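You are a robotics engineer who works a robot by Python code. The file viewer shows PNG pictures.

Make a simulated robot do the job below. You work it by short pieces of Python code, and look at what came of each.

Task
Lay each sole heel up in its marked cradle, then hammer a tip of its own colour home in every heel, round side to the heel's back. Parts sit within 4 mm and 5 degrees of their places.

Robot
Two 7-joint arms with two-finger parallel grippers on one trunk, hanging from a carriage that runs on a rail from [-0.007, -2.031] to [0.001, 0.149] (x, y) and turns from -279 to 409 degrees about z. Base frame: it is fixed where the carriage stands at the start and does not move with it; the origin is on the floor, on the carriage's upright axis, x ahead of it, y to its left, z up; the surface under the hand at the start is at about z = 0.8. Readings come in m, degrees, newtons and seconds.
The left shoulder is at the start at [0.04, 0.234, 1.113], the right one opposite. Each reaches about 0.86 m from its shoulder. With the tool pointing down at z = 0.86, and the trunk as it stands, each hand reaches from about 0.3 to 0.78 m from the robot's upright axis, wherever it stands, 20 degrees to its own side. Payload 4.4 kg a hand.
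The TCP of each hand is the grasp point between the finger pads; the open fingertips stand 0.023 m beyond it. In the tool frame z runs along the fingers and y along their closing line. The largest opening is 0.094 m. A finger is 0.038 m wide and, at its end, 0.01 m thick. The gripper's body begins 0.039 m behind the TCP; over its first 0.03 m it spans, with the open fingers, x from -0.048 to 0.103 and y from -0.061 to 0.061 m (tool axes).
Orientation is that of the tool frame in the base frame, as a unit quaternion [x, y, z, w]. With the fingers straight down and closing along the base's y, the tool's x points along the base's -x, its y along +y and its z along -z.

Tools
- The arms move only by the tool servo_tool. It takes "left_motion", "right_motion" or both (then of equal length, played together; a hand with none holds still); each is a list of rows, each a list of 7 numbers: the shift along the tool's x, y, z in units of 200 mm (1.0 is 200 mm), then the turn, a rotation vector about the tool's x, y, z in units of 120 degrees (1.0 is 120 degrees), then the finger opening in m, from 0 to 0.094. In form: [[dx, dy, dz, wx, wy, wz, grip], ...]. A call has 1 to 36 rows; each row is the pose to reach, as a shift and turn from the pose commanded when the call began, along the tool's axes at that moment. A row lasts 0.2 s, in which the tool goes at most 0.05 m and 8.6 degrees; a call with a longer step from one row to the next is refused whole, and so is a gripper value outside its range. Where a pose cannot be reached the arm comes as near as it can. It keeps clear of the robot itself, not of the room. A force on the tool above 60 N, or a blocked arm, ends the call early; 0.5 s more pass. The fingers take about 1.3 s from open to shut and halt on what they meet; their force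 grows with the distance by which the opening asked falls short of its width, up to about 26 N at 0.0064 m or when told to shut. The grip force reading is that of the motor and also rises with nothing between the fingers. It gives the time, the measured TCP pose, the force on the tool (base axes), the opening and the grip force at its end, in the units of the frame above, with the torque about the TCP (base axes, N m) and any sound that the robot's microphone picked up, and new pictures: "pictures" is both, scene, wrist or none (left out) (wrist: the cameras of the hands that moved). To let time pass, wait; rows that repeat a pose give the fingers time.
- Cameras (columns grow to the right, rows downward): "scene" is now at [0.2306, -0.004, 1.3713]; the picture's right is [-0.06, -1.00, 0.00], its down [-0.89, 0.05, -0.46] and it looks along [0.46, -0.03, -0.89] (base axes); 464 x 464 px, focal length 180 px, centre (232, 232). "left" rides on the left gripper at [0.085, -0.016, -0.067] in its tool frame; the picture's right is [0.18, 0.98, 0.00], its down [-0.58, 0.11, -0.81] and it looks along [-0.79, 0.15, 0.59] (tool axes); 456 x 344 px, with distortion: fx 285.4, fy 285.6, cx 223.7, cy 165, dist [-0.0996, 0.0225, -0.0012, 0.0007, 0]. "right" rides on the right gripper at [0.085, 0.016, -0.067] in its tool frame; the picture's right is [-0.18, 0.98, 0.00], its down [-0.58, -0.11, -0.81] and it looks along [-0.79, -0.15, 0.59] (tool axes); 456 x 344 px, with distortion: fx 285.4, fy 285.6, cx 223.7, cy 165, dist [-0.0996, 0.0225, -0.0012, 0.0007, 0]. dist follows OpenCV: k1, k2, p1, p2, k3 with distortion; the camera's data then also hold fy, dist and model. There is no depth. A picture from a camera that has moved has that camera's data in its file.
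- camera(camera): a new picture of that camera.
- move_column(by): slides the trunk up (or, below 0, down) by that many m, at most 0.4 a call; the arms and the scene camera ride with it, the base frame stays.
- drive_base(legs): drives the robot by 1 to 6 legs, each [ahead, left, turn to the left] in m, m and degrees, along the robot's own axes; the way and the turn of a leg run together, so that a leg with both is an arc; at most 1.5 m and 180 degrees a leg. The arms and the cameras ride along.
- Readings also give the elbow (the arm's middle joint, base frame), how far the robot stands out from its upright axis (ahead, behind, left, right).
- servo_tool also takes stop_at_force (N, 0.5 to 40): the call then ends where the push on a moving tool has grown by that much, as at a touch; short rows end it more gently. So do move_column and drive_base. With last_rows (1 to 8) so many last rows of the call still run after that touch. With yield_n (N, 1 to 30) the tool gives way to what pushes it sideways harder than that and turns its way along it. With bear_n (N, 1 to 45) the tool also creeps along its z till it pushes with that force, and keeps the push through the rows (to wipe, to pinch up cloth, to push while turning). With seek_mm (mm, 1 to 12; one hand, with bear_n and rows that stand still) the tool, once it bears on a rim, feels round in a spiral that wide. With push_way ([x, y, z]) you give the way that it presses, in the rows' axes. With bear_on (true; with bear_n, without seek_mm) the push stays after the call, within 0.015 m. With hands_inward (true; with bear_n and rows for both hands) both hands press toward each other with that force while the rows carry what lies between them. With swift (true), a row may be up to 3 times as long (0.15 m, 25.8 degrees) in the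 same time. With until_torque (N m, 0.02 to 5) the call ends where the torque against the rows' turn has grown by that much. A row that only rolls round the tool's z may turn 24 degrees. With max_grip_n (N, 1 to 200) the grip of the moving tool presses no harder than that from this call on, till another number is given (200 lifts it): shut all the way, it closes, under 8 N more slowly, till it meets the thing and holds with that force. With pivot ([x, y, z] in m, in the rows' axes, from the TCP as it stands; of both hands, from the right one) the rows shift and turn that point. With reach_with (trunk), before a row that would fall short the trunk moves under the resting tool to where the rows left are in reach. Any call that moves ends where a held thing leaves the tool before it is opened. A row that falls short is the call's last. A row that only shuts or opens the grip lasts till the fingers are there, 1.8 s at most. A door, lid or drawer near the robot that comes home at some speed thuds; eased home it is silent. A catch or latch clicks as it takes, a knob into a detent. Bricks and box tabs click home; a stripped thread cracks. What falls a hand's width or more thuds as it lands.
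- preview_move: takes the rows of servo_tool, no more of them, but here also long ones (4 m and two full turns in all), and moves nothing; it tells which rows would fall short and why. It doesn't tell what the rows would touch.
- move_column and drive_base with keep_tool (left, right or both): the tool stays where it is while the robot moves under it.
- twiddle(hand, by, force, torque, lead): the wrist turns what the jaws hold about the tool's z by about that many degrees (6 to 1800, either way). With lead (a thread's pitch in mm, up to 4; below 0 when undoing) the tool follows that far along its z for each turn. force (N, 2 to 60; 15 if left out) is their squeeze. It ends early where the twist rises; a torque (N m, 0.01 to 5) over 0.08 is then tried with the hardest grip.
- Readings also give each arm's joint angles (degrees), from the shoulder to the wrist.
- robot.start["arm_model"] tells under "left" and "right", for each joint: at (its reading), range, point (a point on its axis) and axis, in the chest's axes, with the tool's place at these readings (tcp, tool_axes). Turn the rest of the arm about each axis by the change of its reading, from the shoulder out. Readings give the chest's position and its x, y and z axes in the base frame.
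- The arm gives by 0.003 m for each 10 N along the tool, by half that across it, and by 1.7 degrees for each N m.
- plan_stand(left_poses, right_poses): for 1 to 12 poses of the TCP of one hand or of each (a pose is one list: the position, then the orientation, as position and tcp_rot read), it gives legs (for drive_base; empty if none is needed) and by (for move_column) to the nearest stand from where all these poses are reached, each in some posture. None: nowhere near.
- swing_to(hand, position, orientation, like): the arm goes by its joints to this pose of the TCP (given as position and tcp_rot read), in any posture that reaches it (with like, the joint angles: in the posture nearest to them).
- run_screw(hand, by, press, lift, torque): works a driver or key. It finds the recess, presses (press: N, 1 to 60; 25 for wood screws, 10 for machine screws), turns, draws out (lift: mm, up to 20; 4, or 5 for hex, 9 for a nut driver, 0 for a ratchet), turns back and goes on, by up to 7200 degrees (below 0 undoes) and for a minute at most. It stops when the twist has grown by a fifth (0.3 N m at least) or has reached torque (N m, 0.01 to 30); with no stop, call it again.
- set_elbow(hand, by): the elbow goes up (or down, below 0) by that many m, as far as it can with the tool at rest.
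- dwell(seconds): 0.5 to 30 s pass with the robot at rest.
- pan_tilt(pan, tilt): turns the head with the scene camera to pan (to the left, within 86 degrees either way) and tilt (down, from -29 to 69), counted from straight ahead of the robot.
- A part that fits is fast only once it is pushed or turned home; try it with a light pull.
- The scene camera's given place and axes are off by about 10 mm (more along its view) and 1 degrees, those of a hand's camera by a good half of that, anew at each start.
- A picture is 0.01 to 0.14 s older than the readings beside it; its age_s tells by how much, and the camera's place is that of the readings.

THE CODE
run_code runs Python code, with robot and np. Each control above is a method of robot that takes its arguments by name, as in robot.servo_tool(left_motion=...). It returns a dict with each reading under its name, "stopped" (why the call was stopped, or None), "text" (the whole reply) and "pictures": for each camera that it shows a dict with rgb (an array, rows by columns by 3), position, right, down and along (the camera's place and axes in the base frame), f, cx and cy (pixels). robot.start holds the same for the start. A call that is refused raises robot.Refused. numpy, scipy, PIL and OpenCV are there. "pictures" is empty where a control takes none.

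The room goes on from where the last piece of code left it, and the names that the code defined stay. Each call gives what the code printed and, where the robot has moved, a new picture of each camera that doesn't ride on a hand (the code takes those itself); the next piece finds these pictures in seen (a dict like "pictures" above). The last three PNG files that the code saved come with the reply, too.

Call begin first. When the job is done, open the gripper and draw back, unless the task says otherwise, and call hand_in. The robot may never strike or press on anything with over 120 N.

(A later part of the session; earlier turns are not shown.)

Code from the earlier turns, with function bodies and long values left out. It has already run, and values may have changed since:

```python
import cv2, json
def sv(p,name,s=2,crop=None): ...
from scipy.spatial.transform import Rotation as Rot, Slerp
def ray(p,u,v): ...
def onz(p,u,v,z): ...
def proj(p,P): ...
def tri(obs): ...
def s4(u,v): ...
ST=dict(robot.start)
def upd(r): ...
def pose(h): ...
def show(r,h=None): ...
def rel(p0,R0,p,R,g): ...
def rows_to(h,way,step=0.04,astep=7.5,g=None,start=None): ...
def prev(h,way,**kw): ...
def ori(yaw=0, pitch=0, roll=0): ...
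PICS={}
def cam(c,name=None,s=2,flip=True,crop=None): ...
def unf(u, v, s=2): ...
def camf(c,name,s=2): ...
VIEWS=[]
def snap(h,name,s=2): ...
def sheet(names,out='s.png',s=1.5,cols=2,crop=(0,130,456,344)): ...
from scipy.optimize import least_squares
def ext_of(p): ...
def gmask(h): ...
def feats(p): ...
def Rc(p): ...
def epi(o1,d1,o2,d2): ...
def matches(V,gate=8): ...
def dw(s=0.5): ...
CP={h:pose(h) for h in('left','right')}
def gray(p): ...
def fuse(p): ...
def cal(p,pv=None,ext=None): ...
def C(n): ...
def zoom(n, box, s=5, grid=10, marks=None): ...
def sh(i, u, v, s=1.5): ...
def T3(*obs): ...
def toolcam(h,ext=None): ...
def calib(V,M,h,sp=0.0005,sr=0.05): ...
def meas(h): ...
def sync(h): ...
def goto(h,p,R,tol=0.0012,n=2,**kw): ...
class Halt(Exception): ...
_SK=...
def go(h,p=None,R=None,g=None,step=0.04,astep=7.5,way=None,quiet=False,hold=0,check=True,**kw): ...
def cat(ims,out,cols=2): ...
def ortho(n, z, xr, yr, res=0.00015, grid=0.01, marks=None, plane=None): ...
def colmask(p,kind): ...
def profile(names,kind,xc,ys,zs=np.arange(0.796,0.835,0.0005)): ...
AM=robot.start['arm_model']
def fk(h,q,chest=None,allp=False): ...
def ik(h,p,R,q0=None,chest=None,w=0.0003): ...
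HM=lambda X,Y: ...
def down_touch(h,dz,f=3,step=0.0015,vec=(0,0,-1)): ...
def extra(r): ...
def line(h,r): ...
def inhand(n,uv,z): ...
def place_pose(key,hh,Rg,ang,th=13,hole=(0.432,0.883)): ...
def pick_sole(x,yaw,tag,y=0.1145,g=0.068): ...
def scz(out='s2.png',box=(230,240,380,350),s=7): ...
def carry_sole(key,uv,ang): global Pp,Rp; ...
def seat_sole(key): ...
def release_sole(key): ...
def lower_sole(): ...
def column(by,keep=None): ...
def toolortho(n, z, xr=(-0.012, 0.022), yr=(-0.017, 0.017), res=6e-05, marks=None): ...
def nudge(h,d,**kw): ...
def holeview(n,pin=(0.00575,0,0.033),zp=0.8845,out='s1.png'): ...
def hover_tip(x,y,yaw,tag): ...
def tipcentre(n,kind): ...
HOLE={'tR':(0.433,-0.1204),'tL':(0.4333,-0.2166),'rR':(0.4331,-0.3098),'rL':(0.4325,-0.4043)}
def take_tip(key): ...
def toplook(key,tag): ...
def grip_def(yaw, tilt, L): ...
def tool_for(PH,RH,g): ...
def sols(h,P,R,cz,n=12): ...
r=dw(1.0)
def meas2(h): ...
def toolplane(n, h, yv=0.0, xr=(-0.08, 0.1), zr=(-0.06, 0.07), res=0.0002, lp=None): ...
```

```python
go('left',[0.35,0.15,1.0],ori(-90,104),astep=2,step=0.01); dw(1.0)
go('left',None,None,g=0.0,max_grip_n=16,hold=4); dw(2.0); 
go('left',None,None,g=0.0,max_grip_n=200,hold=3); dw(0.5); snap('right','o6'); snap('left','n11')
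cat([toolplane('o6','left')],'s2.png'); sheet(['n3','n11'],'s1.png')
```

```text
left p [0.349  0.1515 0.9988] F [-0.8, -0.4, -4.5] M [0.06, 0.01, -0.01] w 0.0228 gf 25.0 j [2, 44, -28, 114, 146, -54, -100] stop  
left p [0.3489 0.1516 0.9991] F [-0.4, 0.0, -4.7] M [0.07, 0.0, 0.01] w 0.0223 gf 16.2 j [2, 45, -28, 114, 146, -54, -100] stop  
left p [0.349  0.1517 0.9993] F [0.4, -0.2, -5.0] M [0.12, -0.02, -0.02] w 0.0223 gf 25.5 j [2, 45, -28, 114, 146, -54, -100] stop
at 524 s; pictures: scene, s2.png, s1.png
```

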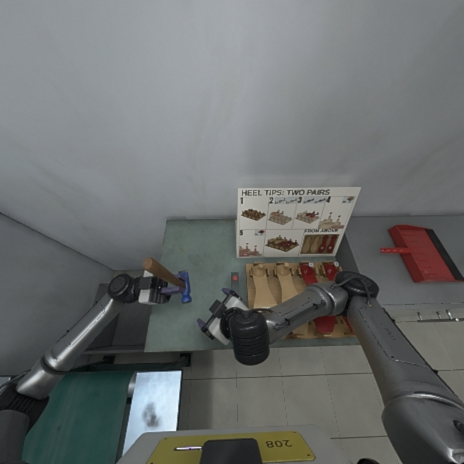

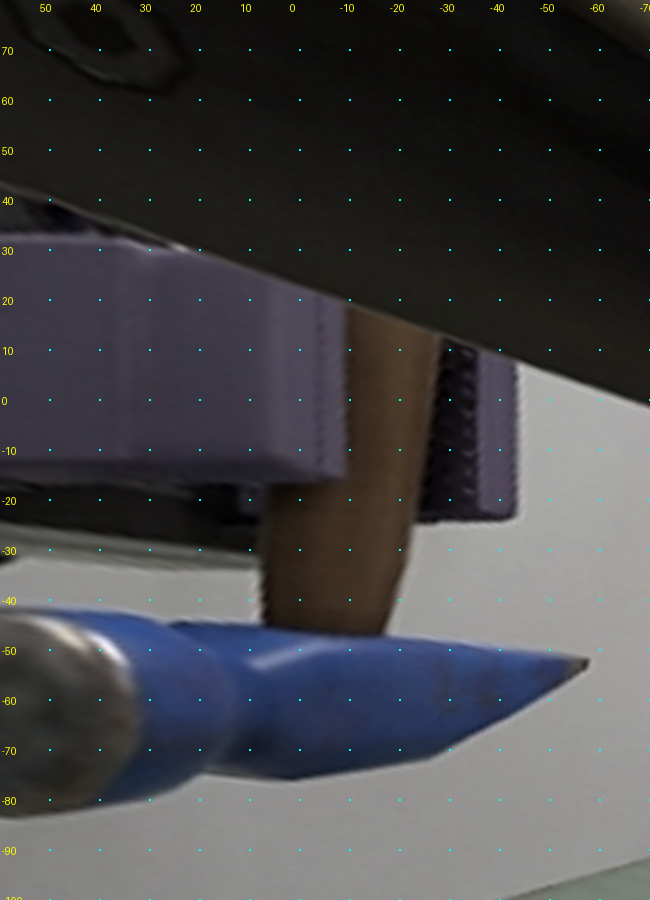

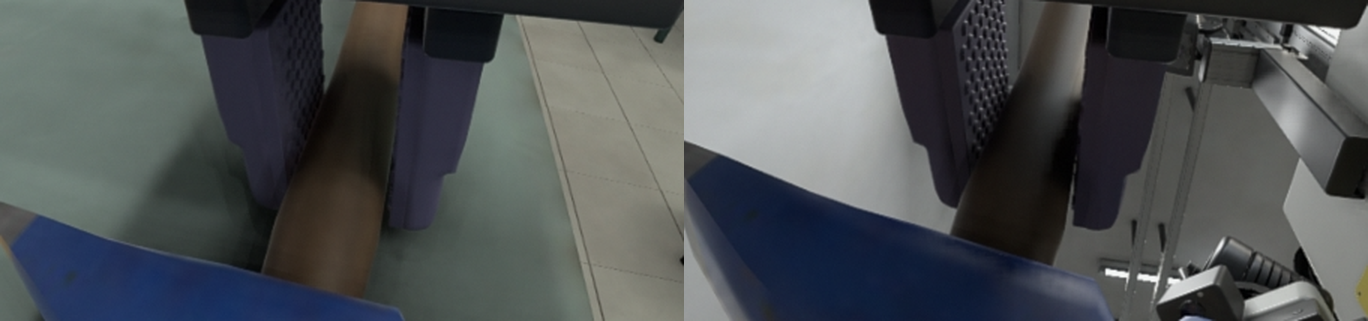

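```python
go('right',way=[([0.33,-0.05,0.99],ori(70,30)),([0.39,-0.15,0.98],ori(90,30))],quiet=True)
def strikeR(tilt=5,phi=0,nod=0):
    # tool x=+x, y=+z, z=-y ; tilt: fingers point below level ; nod>0: head end higher
    R=Rot.from_matrix(np.array([[1,0,0],[0,0,1],[0,-1,0]]).T.astype(float))
    return Rot.from_euler('z',phi,degrees=True)*Rot.from_euler('y',-nod,degrees=True)*Rot.from_euler('x',tilt,degrees=True)*R
print(strikeR(5).apply([0,0,1]))
go('left',[0.35,0.13,1.0],ori(-90,95),astep=3,step=0.01)
go('left',[0.35,0.10,0.98],strikeR(5),astep=3.5,step=0.01); r=dw(1.0); line('left',r); print(ST['left_elbow']); snap('left','n12'); snap('right','o7')
sheet(['o7'],'s1.png',3,crop=(0,110,456,344)); sheet(['n11','n12'],'s2.png')
```

```text
[ 0.     -0.9962 -0.0872]
left p [0.3511 0.131  1.0003] F [0.3, 0.0, -4.1] M [0.04, -0.03, -0.01] w 0.0223 gf 25.8 j [7, 47, -34, 118, 137, -47, -92] stop  
left p [0.3504 0.1003 0.9805] F [0.2, -0.2, -4.9] M [0.06, 0.2, 0.01] w 0.0224 gf 25.9 j [3, 37, -27, 120, 110, -53, -162] stop  
left p [0.3501 0.1003 0.9803] F [1.4, -0.4, -3.8] M [0.03, 0.2, 0.01] w 0.0224 gf 25.3 j [3, 37, -27, 120, 110, -53, -162] stop  
[0.0854, 0.4496, 0.9547]
at 533 s; pictures: scene, s1.png, s2.png
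```

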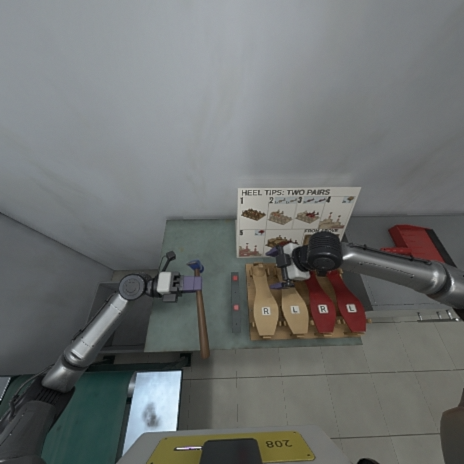

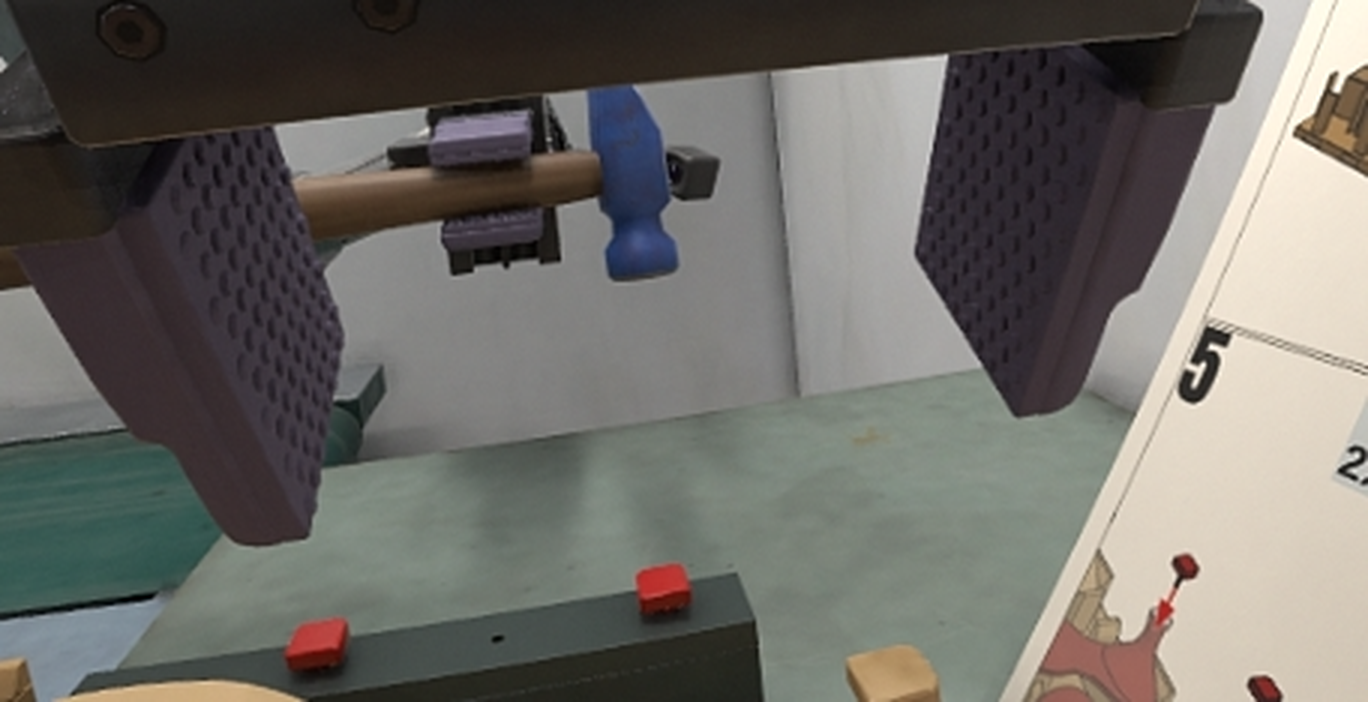

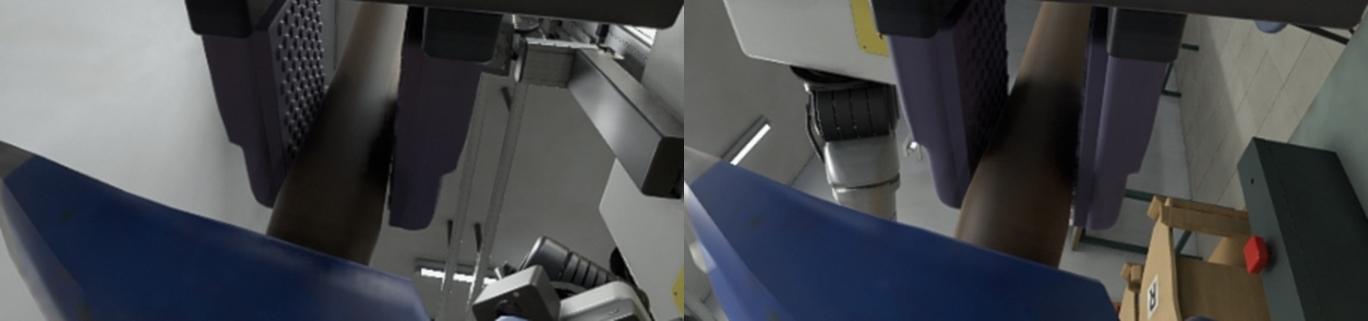

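```python
r=upd(robot.set_elbow(hand='left',by=0.1)); line('left',r); print(r['left_elbow']); CP['left']=pose('left')
goto('left',[0.35,0.08,1.0],strikeR(5)); line('left',ST|{'stopped':None}); LP=meas('left')
go('right',[0.41,-0.02,0.985],ori(90,38),quiet=True); dw(); snap('right','o8')
go('right',way=[([0.38,-0.05,0.98],ori(80,38)),([0.335,-0.01,0.975],ori(52,40))],quiet=True); dw(); snap('right','o9')
go('right',way=[([0.38,-0.05,0.98],ori(80,38)),([0.43,-0.025,0.975],ori(105,40))],quiet=True); dw(); snap('right','o10')
go('right',[0.40,-0.10,0.985],ori(90,38),quiet=True)
sheet(['o8','o9','o10'],'s1.png',1.5)
```

```text
left p [0.3499 0.1008 0.9803] F [0.7, 1.0, -5.2] M [0.03, 0.19, -0.01] w 0.0224 gf 26.0 j [15, 49, -45, 120, 125, -39, -172] stop  ['left hand out of reach, approached as far as the arm can: row 1']
[0.1274, 0.5021, 1.0115]
left p [0.3504 0.0787 0.9999] F [0.4, 0.0, -4.7] M [0.0, 0.18, 0.04] w 0.0224 gf 25.8 j [16, 46, -45, 122, 118, -38, -164] stop
at 544 s; pictures: scene, s1.png
```

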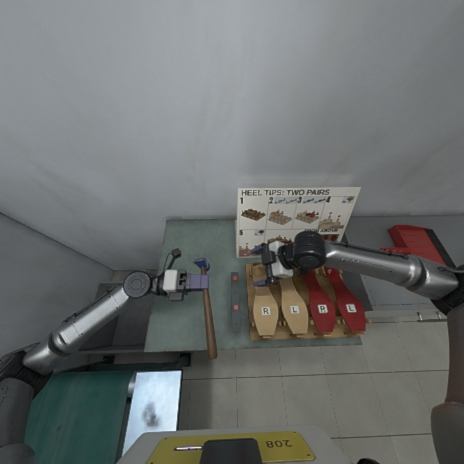

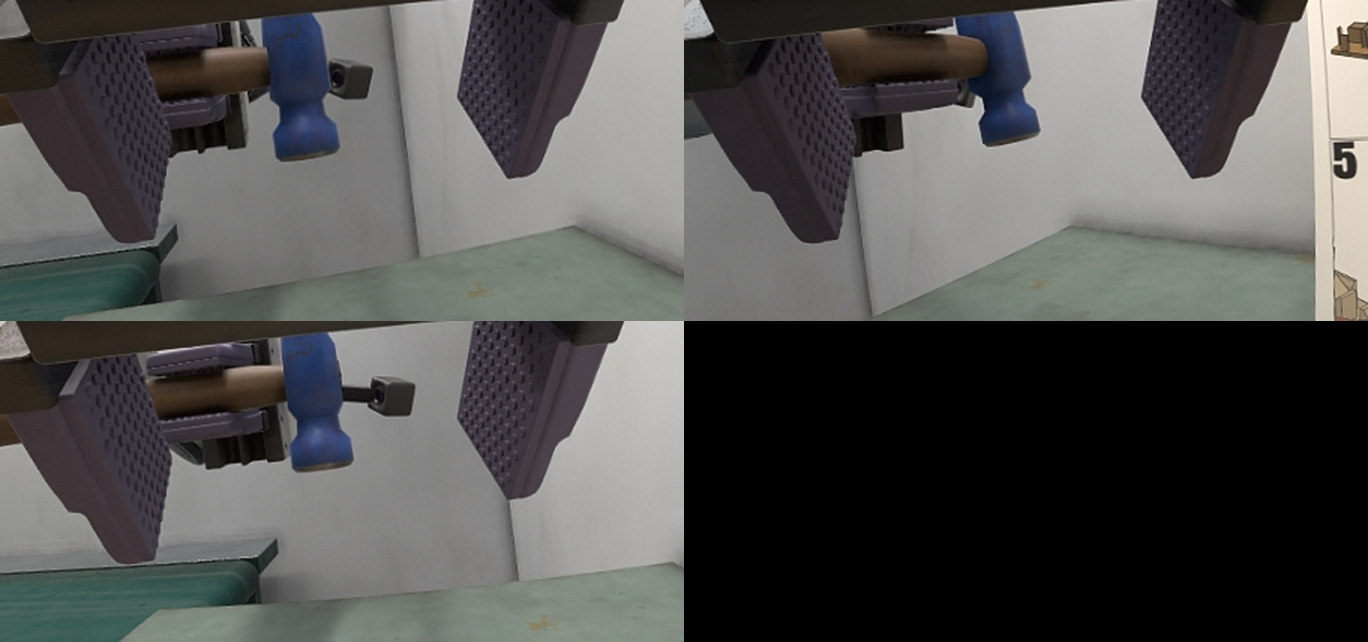

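```python
Xf=T3(('o8',sh(0,307,158)),('o9',sh(1,1011,142)),('o10',sh(2,324,469)))
Xn=T3(('o8',sh(0,301,106)),('o9',sh(1,1004,94)),('o10',sh(2,320,421)))
print(LP[0],LP[1].inv().apply(Xf-LP[0]))
def upright(n,X,w=0.03,zr=(-0.015,0.075),res=0.00012):
    p=dict(C(n)); d=X-p['position']; d[2]=0; d/=np.linalg.norm(d); left=np.cross([0,0,1],d); A=np.array([[0,0,1],left,-d])
    p['position']=A@(p['position']-X)
    for k in('right','down','along'): p[k]=A@p[k]
    print(n,'view dir',d,'height',p['position'][0],'dist',p['position'][2])
    return ortho(p,0,zr,(-w,w),res,0.005)
cat([upright(n,Xf,w=0.025) for n in('o9','o8','o10')],'s1.png',3)
```

```text
[0.4098 0.0724 0.9521] [[-0.6, 0.7], [0.2, 0.3], [0.5, -1.0]]
[0.4103 0.0738 0.9765] [[-1.0, 0.5], [0.2, -0.6], [0.9, 0.1]]
[0.3502 0.0791 0.9996] [ 0.0596 -0.0469  0.0107]
o9 view dir [0.6829 0.7305 0.    ] height 0.020691414680690134 dist 0.22361216564746592
o8 view dir [0.0381 0.9993 0.    ] height 0.03334616772145593 dist 0.20354099622220967
o10 view dir [-0.1794  0.9838  0.    ] height 0.02365596149641569 dist 0.21232566371991388
at 544 s; pictures: s1.png
```

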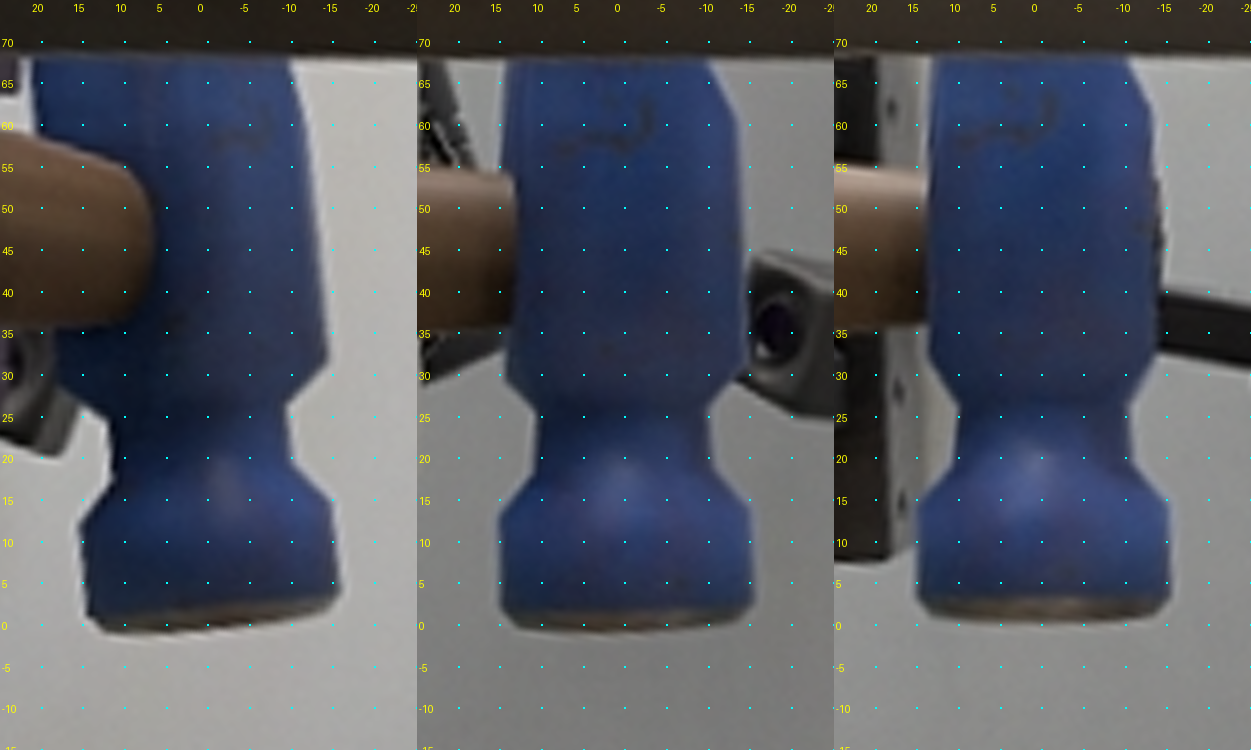

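```python
FACE=LP[1].inv().apply(Xf+[0.0005,-0.0005,0.0005]-LP[0]); AX=LP[1].inv().apply(np.array([-0.013,0.13,1])/np.linalg.norm([0.013,0.13,1])); print(FACE,AX)
def strike_ori(phi=0):
    R=strikeR(12.4,phi); a=R.apply(AX); v=np.cross(a,[0,0,1]); return Rot.from_rotvec(v)*R
RS=strike_ori(0)
def hpose(key,h,R=None,d=(0,0)):
    R=R or RS; x,y=HOLE[key]; return np.array([x+d[0],y+d[1],0.889+h])-R.apply(FACE)
def ikj(h,p,R,j,val,q0,chest=None):
    rg=np.array(AM[h]['range'])*1.0; rg[6]=[-260,260]; rg[4]=[-260,260]
    def res(q):
        P,Rt=fk(h,q,chest); return np.r_[(P-p)*10,(Rt*R.inv()).as_rotvec(),(q[j]-val)*0.01]
    s=least_squares(res,np.clip(q0,rg[:,0]+1,rg[:,1]-1),bounds=(rg[:,0],rg[:,1]),max_nfev=80); return s.x,np.abs(s.fun).max()
print(ST['chest position'])
for key in HOLE:
    q=np.array(ST['left_joint angles'],float); print(key,hpose(key,0))
    for j1 in(10,20,30,40,50,60):
        q,e=ikj('left',hpose(key,0.0),RS,0,j1,q)
        if e<0.01: print('  ',q.round(),fk('left',q,None,True)[3])
```

```text
[ 0.0601 -0.0464  0.0112] [-0.0111  0.9764 -0.2156]
[0.0005, -0.0012, 1.2583]
tR [ 0.3735 -0.1195  0.9374]
   [  10.    4.  -38.  104.   71.  -58. -147.] [0.1299 0.2415 0.8933]
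   [  20.   14.  -53.  104.   78.  -43. -141.] [0.1848 0.2998 0.9177]
   [  30.   20.  -66.  104.   83.  -30. -138.] [0.2327 0.3329 0.9511]
   [  40.   23.  -78.  104.   89.  -19. -136.] [0.275  0.3499 0.9887]
   [  50.   24.  -91.  104.   98.   -9. -139.] [0.3127 0.3548 1.0294]
   [  60.   23. -103.  104.   47.    3.  -81.] [0.3467 0.3485 1.0733]
tL [ 0.3738 -0.2157  0.9374]
   [  10.  -10.  -39.   93.   61.  -58. -149.] [0.1279 0.1462 0.9032]
   [  20.   -1.  -53.   93.   68.  -44. -141.] [0.1862 0.2035 0.9131]
   [  30.    5.  -66.   93.   74.  -32. -134.] [0.2394 0.2386 0.9394]
   [  40.    8.  -78.   93.   77.  -20. -127.] [0.2864 0.2575 0.9751]
   [  50.    9.  -91.   93.   77.   -9. -117.] [0.3273 0.263  1.0172]
   [  60.    8. -103.   93.  124.    3. -154.] [0.3618 0.2559 1.0646]
rR [ 0.3736 -0.3089  0.9374]
   [  20.  -15.  -51.   78.   63.  -44. -146.] [0.1802 0.1096 0.9319]
   [  30.   -9.  -65.   78.   71.  -32. -137.] [0.2345 0.1441 0.9489]
   [  40.   -6.  -78.   78.   77.  -20. -130.] [0.2829 0.1633 0.9796]
   [  50.   -5.  -91.   78.   82.   -9. -122.] [0.3239 0.1689 1.0199]
   [  60.   -6. -104.   78.  102.    3. -129.] [0.3563 0.1616 1.0675]
rL [ 0.373  -0.4034  0.9374]
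   [  40.  -23.  -75.   55.   90.  -20. -149.] [0.2609 0.0598 1.008 ]
   [  50.  -22.  -91.   55.  119.  -10. -159.] [0.2978 0.0653 1.0417]
   [  60.  -23. -106.   56.  211.   -6. -233.] [0.3234 0.0591 1.0823]
at 544 s; pictures: none, as the robot has not moved
```

```python
def watch(key,z=0.925,dy=-0.085):
    x,y=HOLE[key]; go('right',[0.42,y+dy,0.97],ori(90,30),quiet=True); go('right',[0.42,y+dy,z],ori(90,30),quiet=True,step=0.02)
watch('tR')
go('left',[0.36,0.02,0.995],RS,astep=3,step=0.02,quiet=True)
go('left',hpose('tR',0.05),RS,step=0.02); print(ST['left_elbow'])
goto('left',hpose('tR',0.015),RS,step=0.01,stop_at_force=4); dw(); snap('right','s1'); snap('left','n13'); line('left',ST|{'stopped':None}); print(ST['left_elbow'])
sheet(['s1'],'s1.png',3,crop=(0,110,456,344)); sheet(['n12','n13'],'s2.png')
```

```text
left p [ 0.3761 -0.1195  0.9874] F [0.4, -0.4, -4.6] M [0.02, 0.17, 0.0] w 0.0224 gf 25.7 j [35, 21, -66, 110, 77, -31, -125] stop  
[0.2595, 0.3371, 0.9696]
left p [ 0.3721 -0.1199  0.954 ] F [-0.6, 1.0, -4.5] M [0.01, 0.21, -0.01] w 0.0224 gf 25.9 j [33, 20, -68, 106, 81, -29, -133] stop  
[0.2464, 0.339, 0.9617]
at 554 s; pictures: scene, s1.png, s2.png
```

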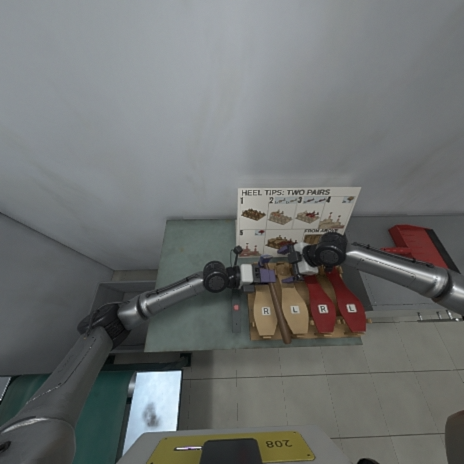

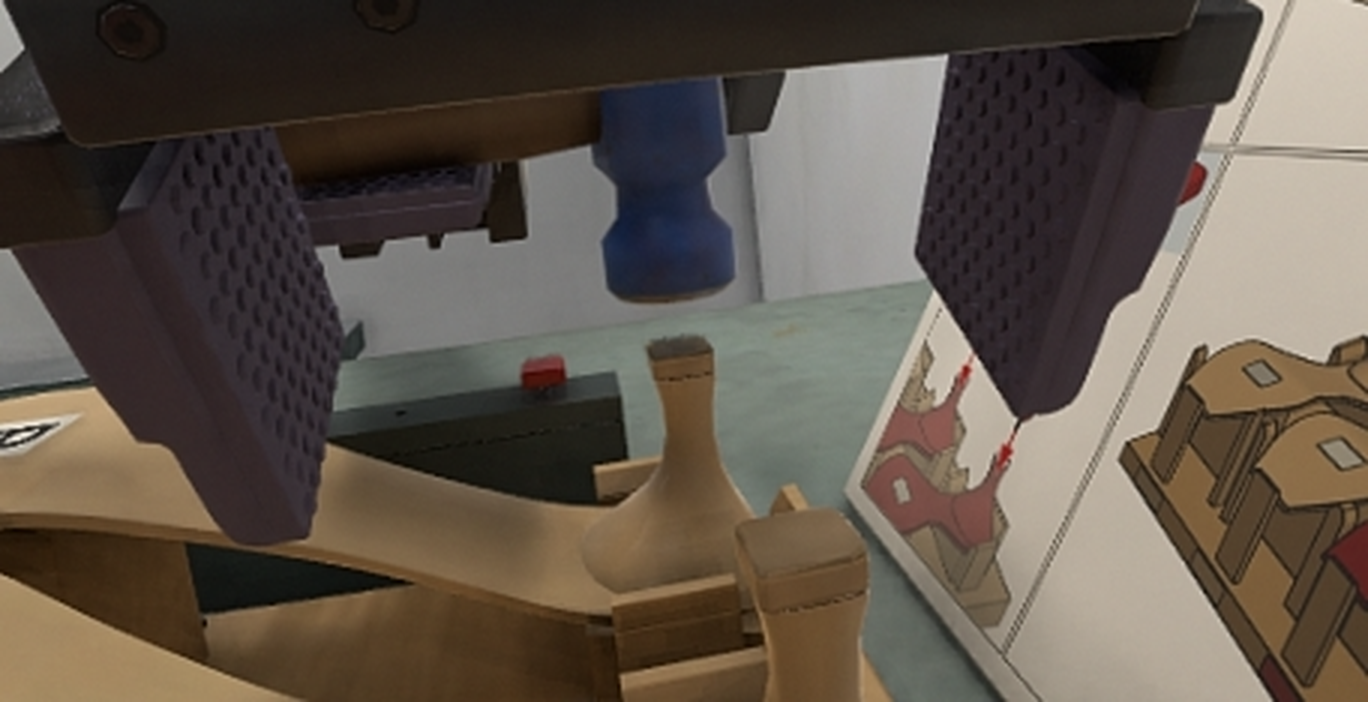

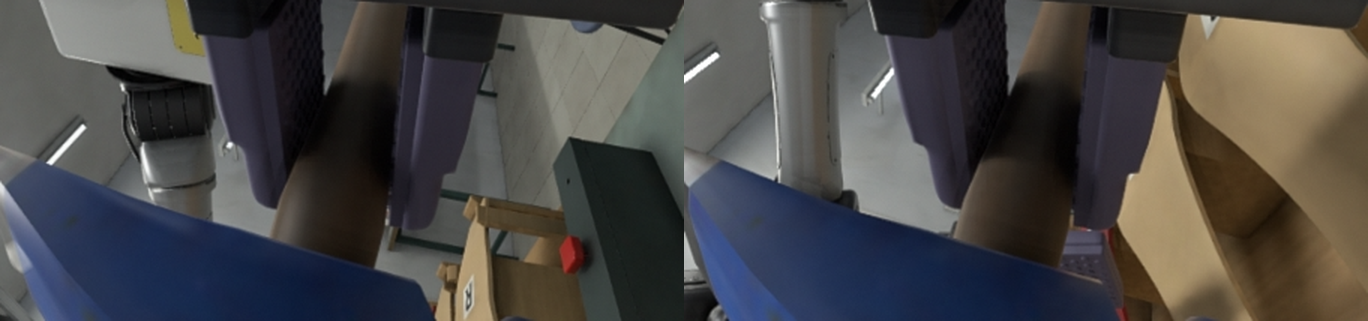

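```python
nudge('left',(1,0,0))
r=down_touch('left',0.02,f=3,step=0.001); TC=sync('left'); print(TC[0],TC[0]+TC[1].apply(FACE),(TC[1]*RS.inv()).as_rotvec(degrees=True),ST['left_ft_force'],ST['left_moment']); snap('right','s2'); snap('left','n14')
sheet(['s2'],'s1.png',3,crop=(0,110,456,344))
def tipzoom(n,key,w=0.02,zr=(-0.015,0.02),res=0.00008):
    x,y=HOLE[key]; return upright(n,np.array([x,y,0.884]),w,zr,res)
cat([tipzoom('s1','tR'),tipzoom('s2','tR')],'s2.png')
```

```text
left p [ 0.3726 -0.1214  0.9395] F [0.3, 0.7, -2.6] M [0.01, 0.11, -0.01] w 0.0224 gf 25.7 j [32, 20, -68, 104, 84, -28, -137] stop stopped in row 18 (left hand): the force on the tool changed by as much as was asked; the  
[ 0.3735 -0.1206  0.9392] [ 0.433  -0.1213  0.8907] [-0.1967  0.0772  0.319 ] [0.0, -0.3, -2.5] [0.01, 0.1, 0.0]
s1 view dir [0.1322 0.9912 0.    ] height 0.06239942663975362 dist 0.19746419847981325
s2 view dir [0.1315 0.9913 0.    ] height 0.06249960404663801 dist 0.19744449262622263
at 559 s; pictures: scene, s1.png, s2.png
```

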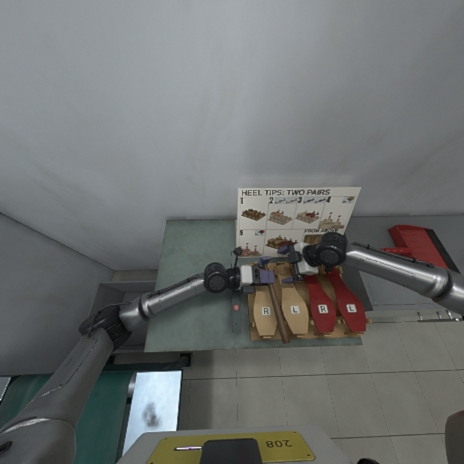

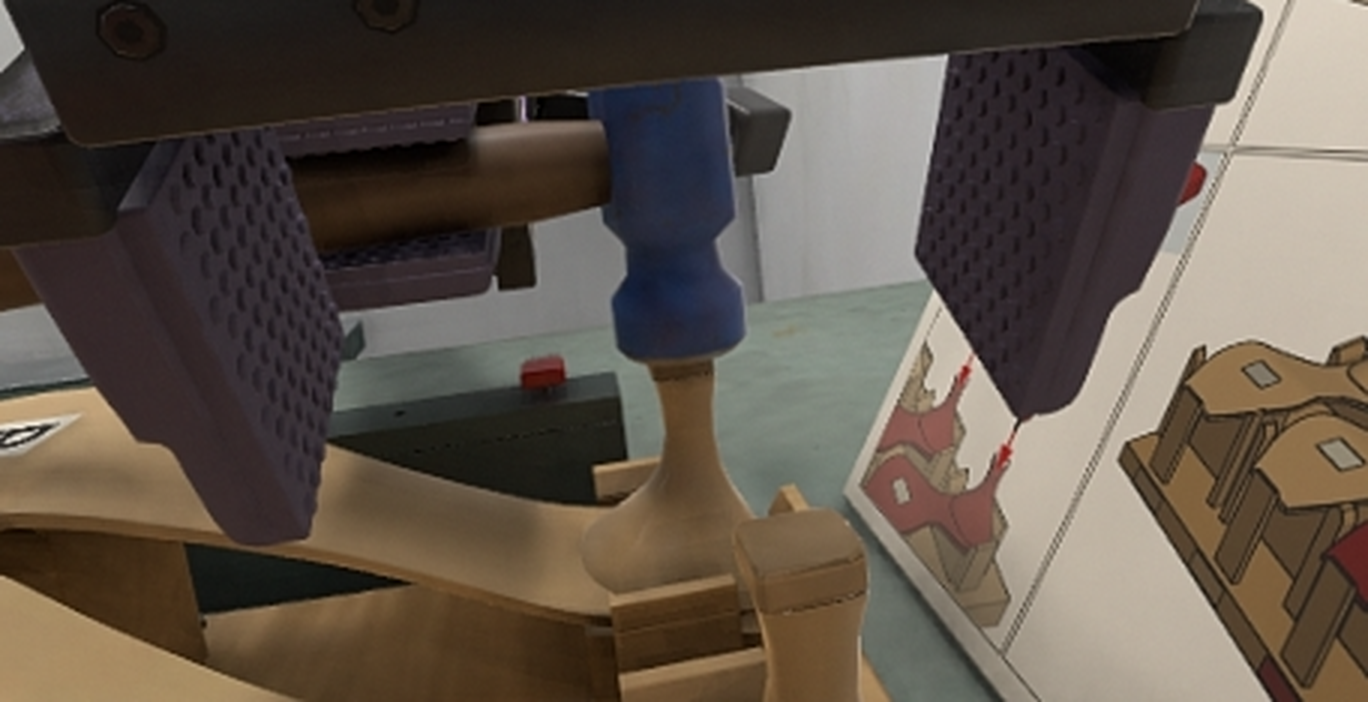

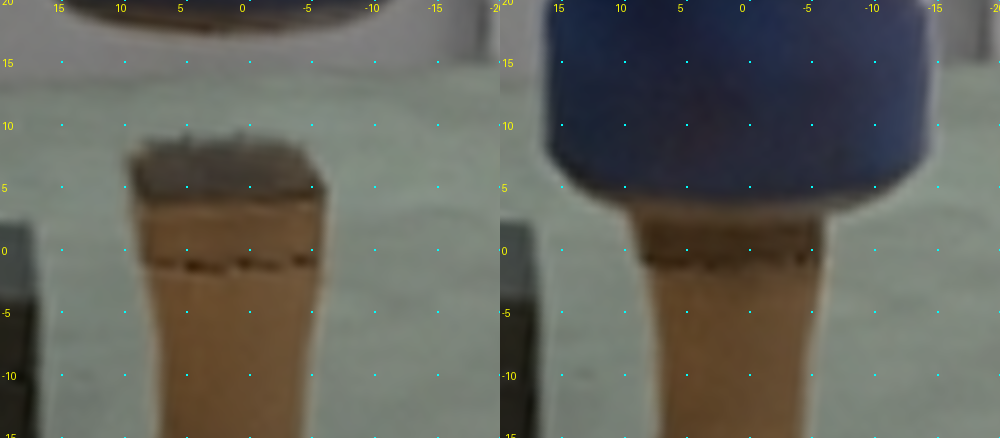

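```python
PC=CP['left'][0].copy(); RC=CP['left'][1]
def blow(H,dl,rep=1,rest=0.025,n=1,lead=1):
    p0,R0=CP['left']; rows=[]
    f=lambda h:rel(p0,R0,PC+[0,0,h],RC,0.0)
    h0=p0[2]-PC[2]
    for k in range(n):
        m=int(np.ceil(abs(H-h0)/0.05))
        rows+=[f(h0+(H-h0)*(i+1)/m) for i in range(m)]+[f(H)]
        rows+=[f(H+(-dl-H)*(i+1)/lead) for i in range(lead)]+[f(-dl)]*rep+[f(rest)]; h0=rest
    rows+=[f(rest)]
    t0=ST['time']; r=upd(robot.servo_tool(left_motion=rows,swift=True))
    CP['left']=pose('left') if r['stopped'] else (PC+[0,0,rest],RC)
    line('left',r); print('rows',len(rows),'dt',round(r['time']-t0,1),[l for l in r['text'].split('\n') if not l.startswith(_SK)], set(r)-set(robot.start))
    return r
r=blow(0.04,0.002); dw(); snap('right','s3'); snap('left','n15')
cat([tipzoom('s1','tR'),tipzoom('s3','tR')],'s2.png'); sheet(['n13','n15'],'s1.png')
```

```text
left p [ 0.3741 -0.1217  0.9644] F [-0.4, -0.4, -5.2] M [0.02, 0.21, 0.0] w 0.0224 gf 26.1 j [34, 20, -68, 107, 80, -28, -130] stop  
rows 6 dt 1.7 [] {"left joints allow a turn about the tool's z of"}
s1 view dir [0.1322 0.9912 0.    ] height 0.06239942663975362 dist 0.19746419847981325
s3 view dir [0.1318 0.9913 0.    ] height 0.06249951539775367 dist 0.19735190909718167
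at 561 s; pictures: scene, s2.png, s1.png
```

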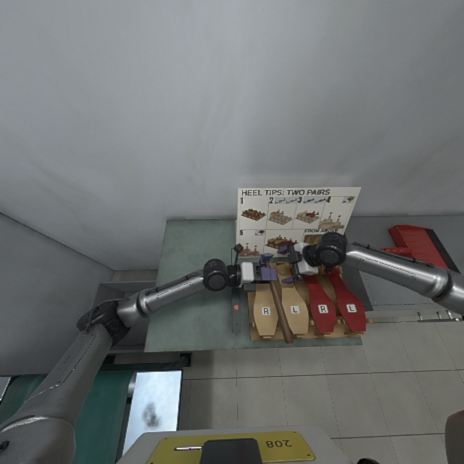

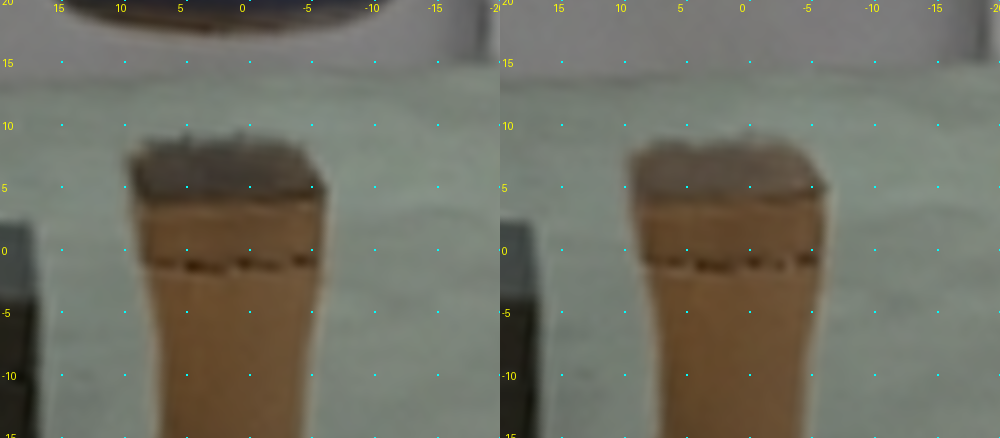

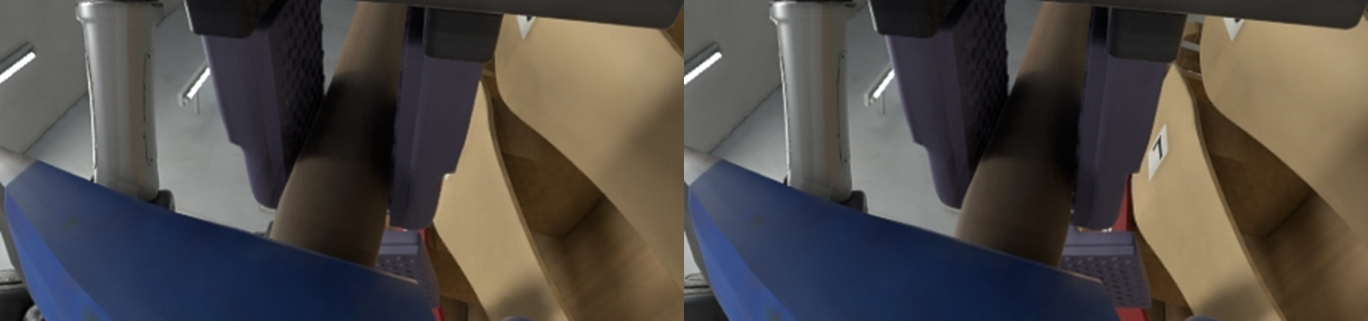

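```python
r=blow(0.07,0.005); dw(); snap('right','s4'); snap('left','n16')
cat([tipzoom('s3','tR'),tipzoom('s4','tR')],'s2.png'); sheet(['n15','n16'],'s1.png')
```

```text
left p [ 0.3745 -0.118   0.963 ] F [-0.1, -0.1, -5.3] M [0.03, 0.19, 0.02] w 0.0224 gf 26.1 j [34, 21, -69, 107, 81, -28, -130] stop  
rows 6 dt 1.6 [] {"left joints allow a turn about the tool's z of"}
s3 view dir [0.1318 0.9913 0.    ] height 0.06249951539775367 dist 0.19735190909718167
s4 view dir [0.1312 0.9914 0.    ] height 0.062249515397753696 dist 0.1967308216558304
at 563 s; pictures: scene, s2.png, s1.png
```

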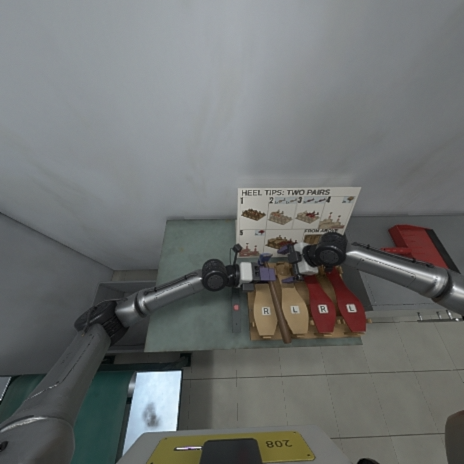

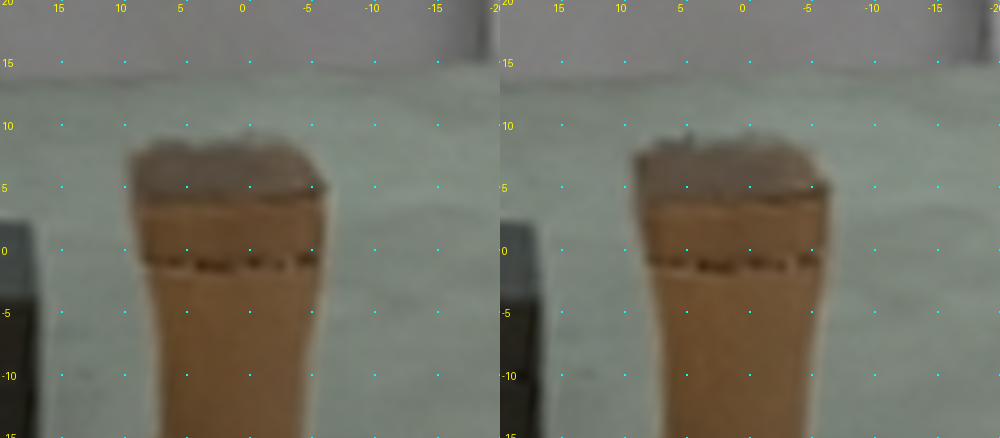

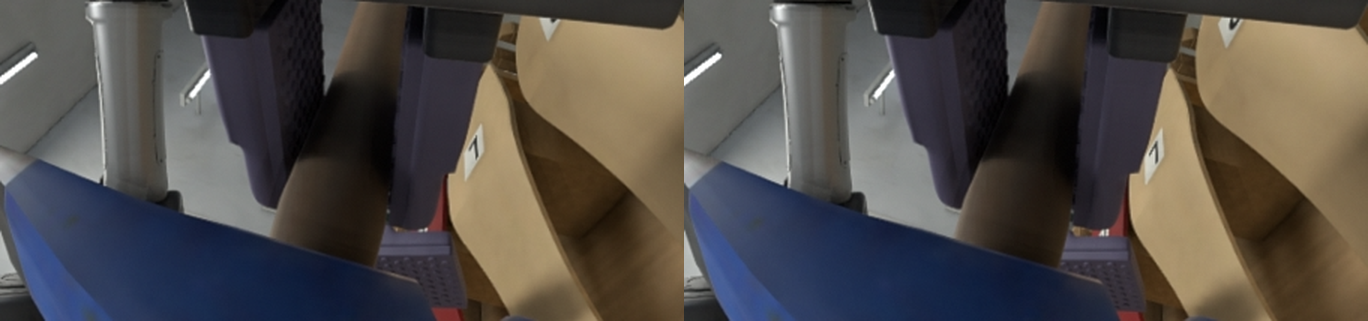

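```python
def shift(a,b,box):
    u0,v0,u1,v1=box; A=gray(PICS[a]).astype(np.float32); B=gray(PICS[b]).astype(np.float32)
    Wm=np.array([[1,0,u0],[0,1,v0]],np.float32)
    try: c,Wm=cv2.findTransformECC(A[v0:v1,u0:u1],B,Wm,cv2.MOTION_TRANSLATION,(3,100,1e-5),None,1)
    except Exception as e: return None
    return (Wm[:,2]-[u0,v0]).round(2).tolist()
print(proj(C('s1'),np.array([[*HOLE['tR'],0.889],[*HOLE['tR'],0.87]])))
TB=(213,111,244,124); HB=(212,70,244,104)
for a,b in[('s1','s3'),('s3','s4')]: print('tip',shift(a,b,TB),'heel',shift(a,b,HB),'other',shift(a,b,(165,25,215,68)))
for a,b in[('n12','n13'),('n13','n14'),('n13','n15'),('n15','n16')]: print(a,b,shift(a,b,(395,50,450,95)),shift(a,b,(200,15,280,50)))
cat([zoom(n,(205,95,250,130),10) for n in('s1','s3','s4')],'s1.png',3)
```

```text
[[226.202  116.222 ]
 [223.4668  90.8909]]
tip [0.09, -0.55] heel [0.05, -0.1] other [0.1, -0.2]
tip [-0.25, 0.22] heel [-0.21, 0.12] other [-0.05, 0.09]
n12 n13 [-19.83, -4.69] [0.86, -0.15]
n13 n14 [-0.24, 0.16] [0.37, 0.07]
n13 n15 [0.22, 0.46] [0.16, 0.3]
n15 n16 [-0.46, -1.66] [-0.26, -0.85]
at 563 s; pictures: s1.png
```

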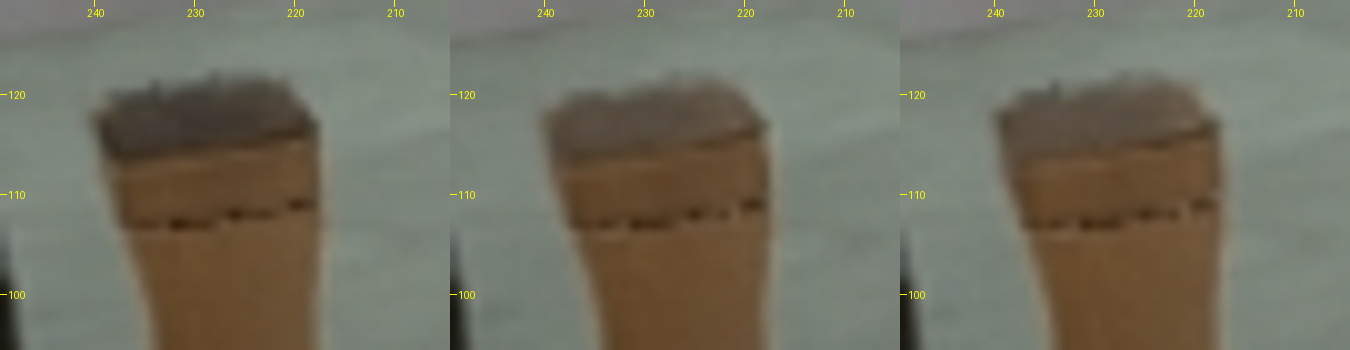

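```python
BN=[4,16]
def chk(key,ref,box=(205,95,250,130)):
    a='s%d'%BN[0]; la='n%d'%BN[1]; BN[0]+=1;BN[1]+=1; b='s%d'%BN[0]; lb='n%d'%BN[1]
    dw(); snap('right',b); snap('left',lb)
    print(b,'tip',shift(ref,b,TB),'heel',shift(ref,b,HB),'grip',shift(la,lb,(395,50,450,95)),shift(la,lb,(200,15,280,50)))
    cat([zoom(n,box,10) for n in(ref,a,b)],'s2.png',3); sheet(['n13',lb],'s1.png')
r=blow(0.11,0.008); chk('tR','s3')
```

```text
left p [ 0.3756 -0.1181  0.9629] F [0.0, 0.9, -4.9] M [0.03, 0.22, -0.02] w 0.0225 gf 26.0 j [35, 21, -69, 107, 81, -28, -130] stop  
rows 7 dt 1.7 [] {"left joints allow a turn about the tool's z of"}
s5 tip [-0.53, 0.35] heel [-0.27, 0.09] grip [-1.68, -3.58] [-0.51, -0.59]
at 565 s; pictures: scene, s2.png, s1.png
```

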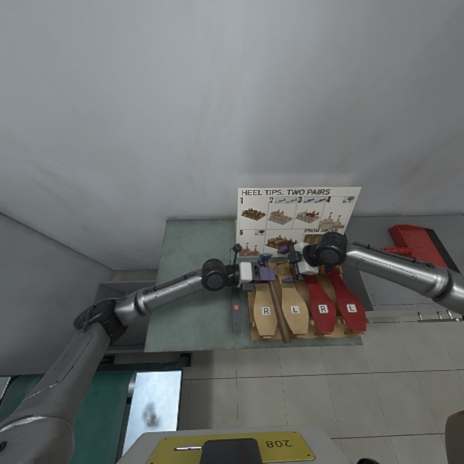

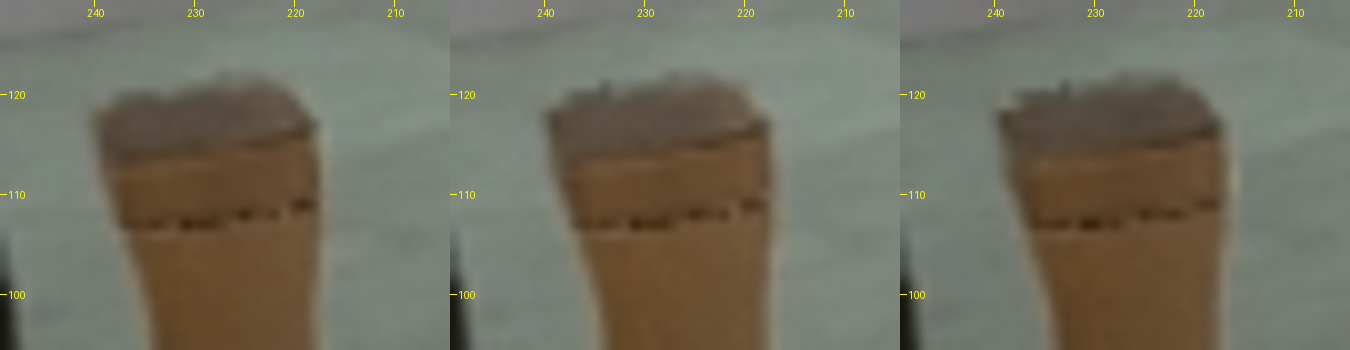

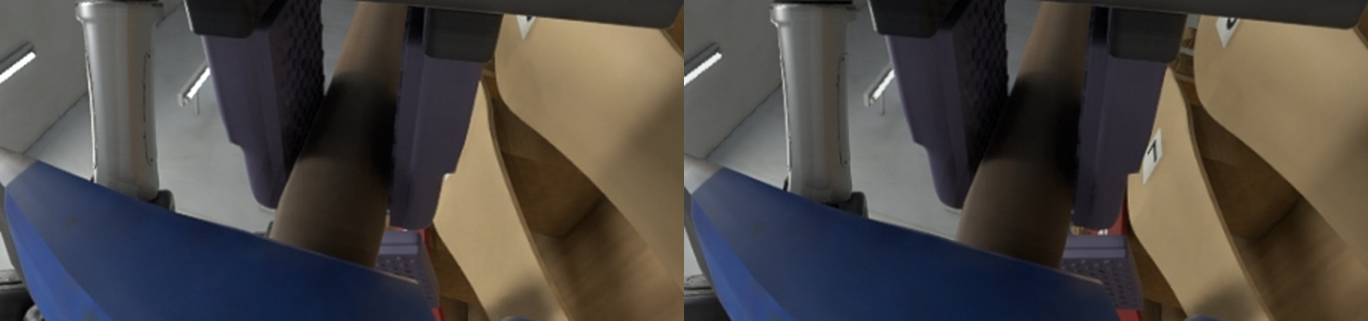

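```python
def sw(hs,**kw):
    p0,R0=CP['left']; rows=[rel(p0,R0,PC+[0,0,h],RC,0.0) for h in hs]
    t0=dw()['time']; r=upd(robot.servo_tool(left_motion=rows,swift=True,**kw)); t1=r['time']; z1=r['left_position'][2]
    CP['left']=pose('left') if r['stopped'] else (PC+[0,0,hs[-1]],RC)
    r2=dw(); print(hs,'dt',round(t1-t0,3),'resid mm',round((r2['left_position'][2]-z1)*1e3,1),'F',r['left_ft_force'],r['stopped'],extra(r)); return r
for hs in([0.025],[0.029],[0.025],[0.045],[0.025],[0.075],[0.025],[0.15],[0.025]): sw(hs)
chk('tR','s3')
```

```text
[0.025] dt 0.3 resid mm 0.0 F [0.8, -0.1, -4.2] None []
[0.029] dt 0.5 resid mm -0.1 F [-0.2, -0.5, -5.2] None []
[0.025] dt 0.6 resid mm 0.0 F [0.2, 0.2, -4.5] None []
[0.045] dt 0.8 resid mm 0.3 F [0.4, 0.2, -4.5] None []
[0.025] dt 0.6 resid mm 0.1 F [0.2, 0.4, -5.2] None []
[0.075] dt 0.6 resid mm -0.2 F [-0.4, 0.1, -4.2] None []
[0.025] dt 0.6 resid mm -1.4 F [-0.4, -0.6, -4.4] None []
[0.15] dt 1.3 resid mm -0.2 F [0.5, -0.9, -4.6] None []
[0.025] dt 0.6 resid mm -1.1 F [0.4, 0.4, -4.4] None []
s6 tip [-0.64, -0.38] heel [-0.24, 0.0] grip [-0.5, -0.16] [1.03, 0.1]
at 581 s; pictures: scene, s2.png, s1.png
```

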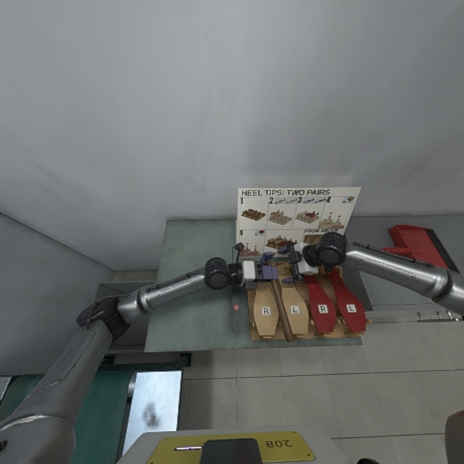

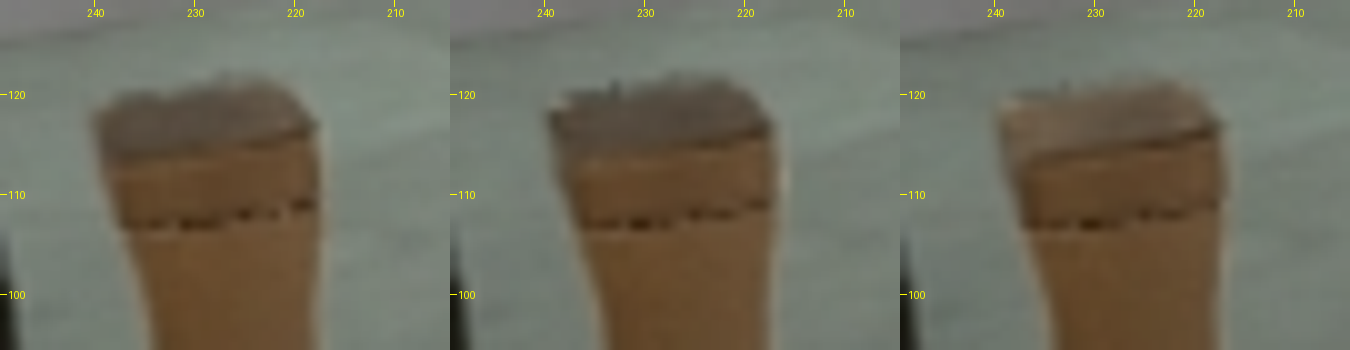

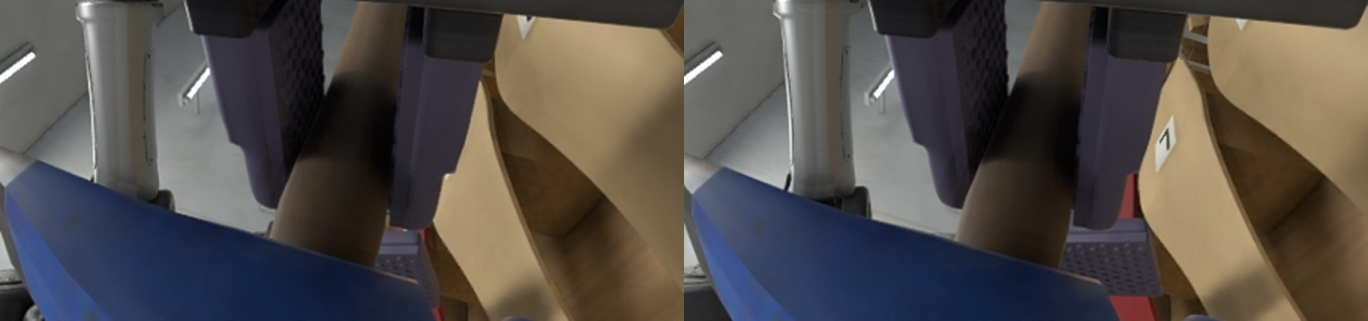

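```python
pm,Rm=sync('left'); print(pm-PC); go('left',PC+[0,0,0.025],RC,quiet=True); print(meas('left')[0]-PC)
r=blow(0.135,0.012); chk('tR','s3')
```

```text
[ 0.0042 -0.0063  0.0271]
[-0.001   0.001   0.0269]
left p [ 0.3728 -0.1153  0.969 ] F [0.6, 0.2, -5.5] M [0.03, 0.22, 0.01] w 0.0226 gf 26.2 j [36, 22, -71, 108, 80, -26, -128] stop  
rows 8 dt 2.5 [] {"left joints allow a turn about the tool's z of"}
s7 tip [-0.75, 0.32] heel [-0.23, 0.14] grip [-0.43, 0.4] [-0.83, 0.79]
at 586 s; pictures: scene, s2.png, s1.png
```

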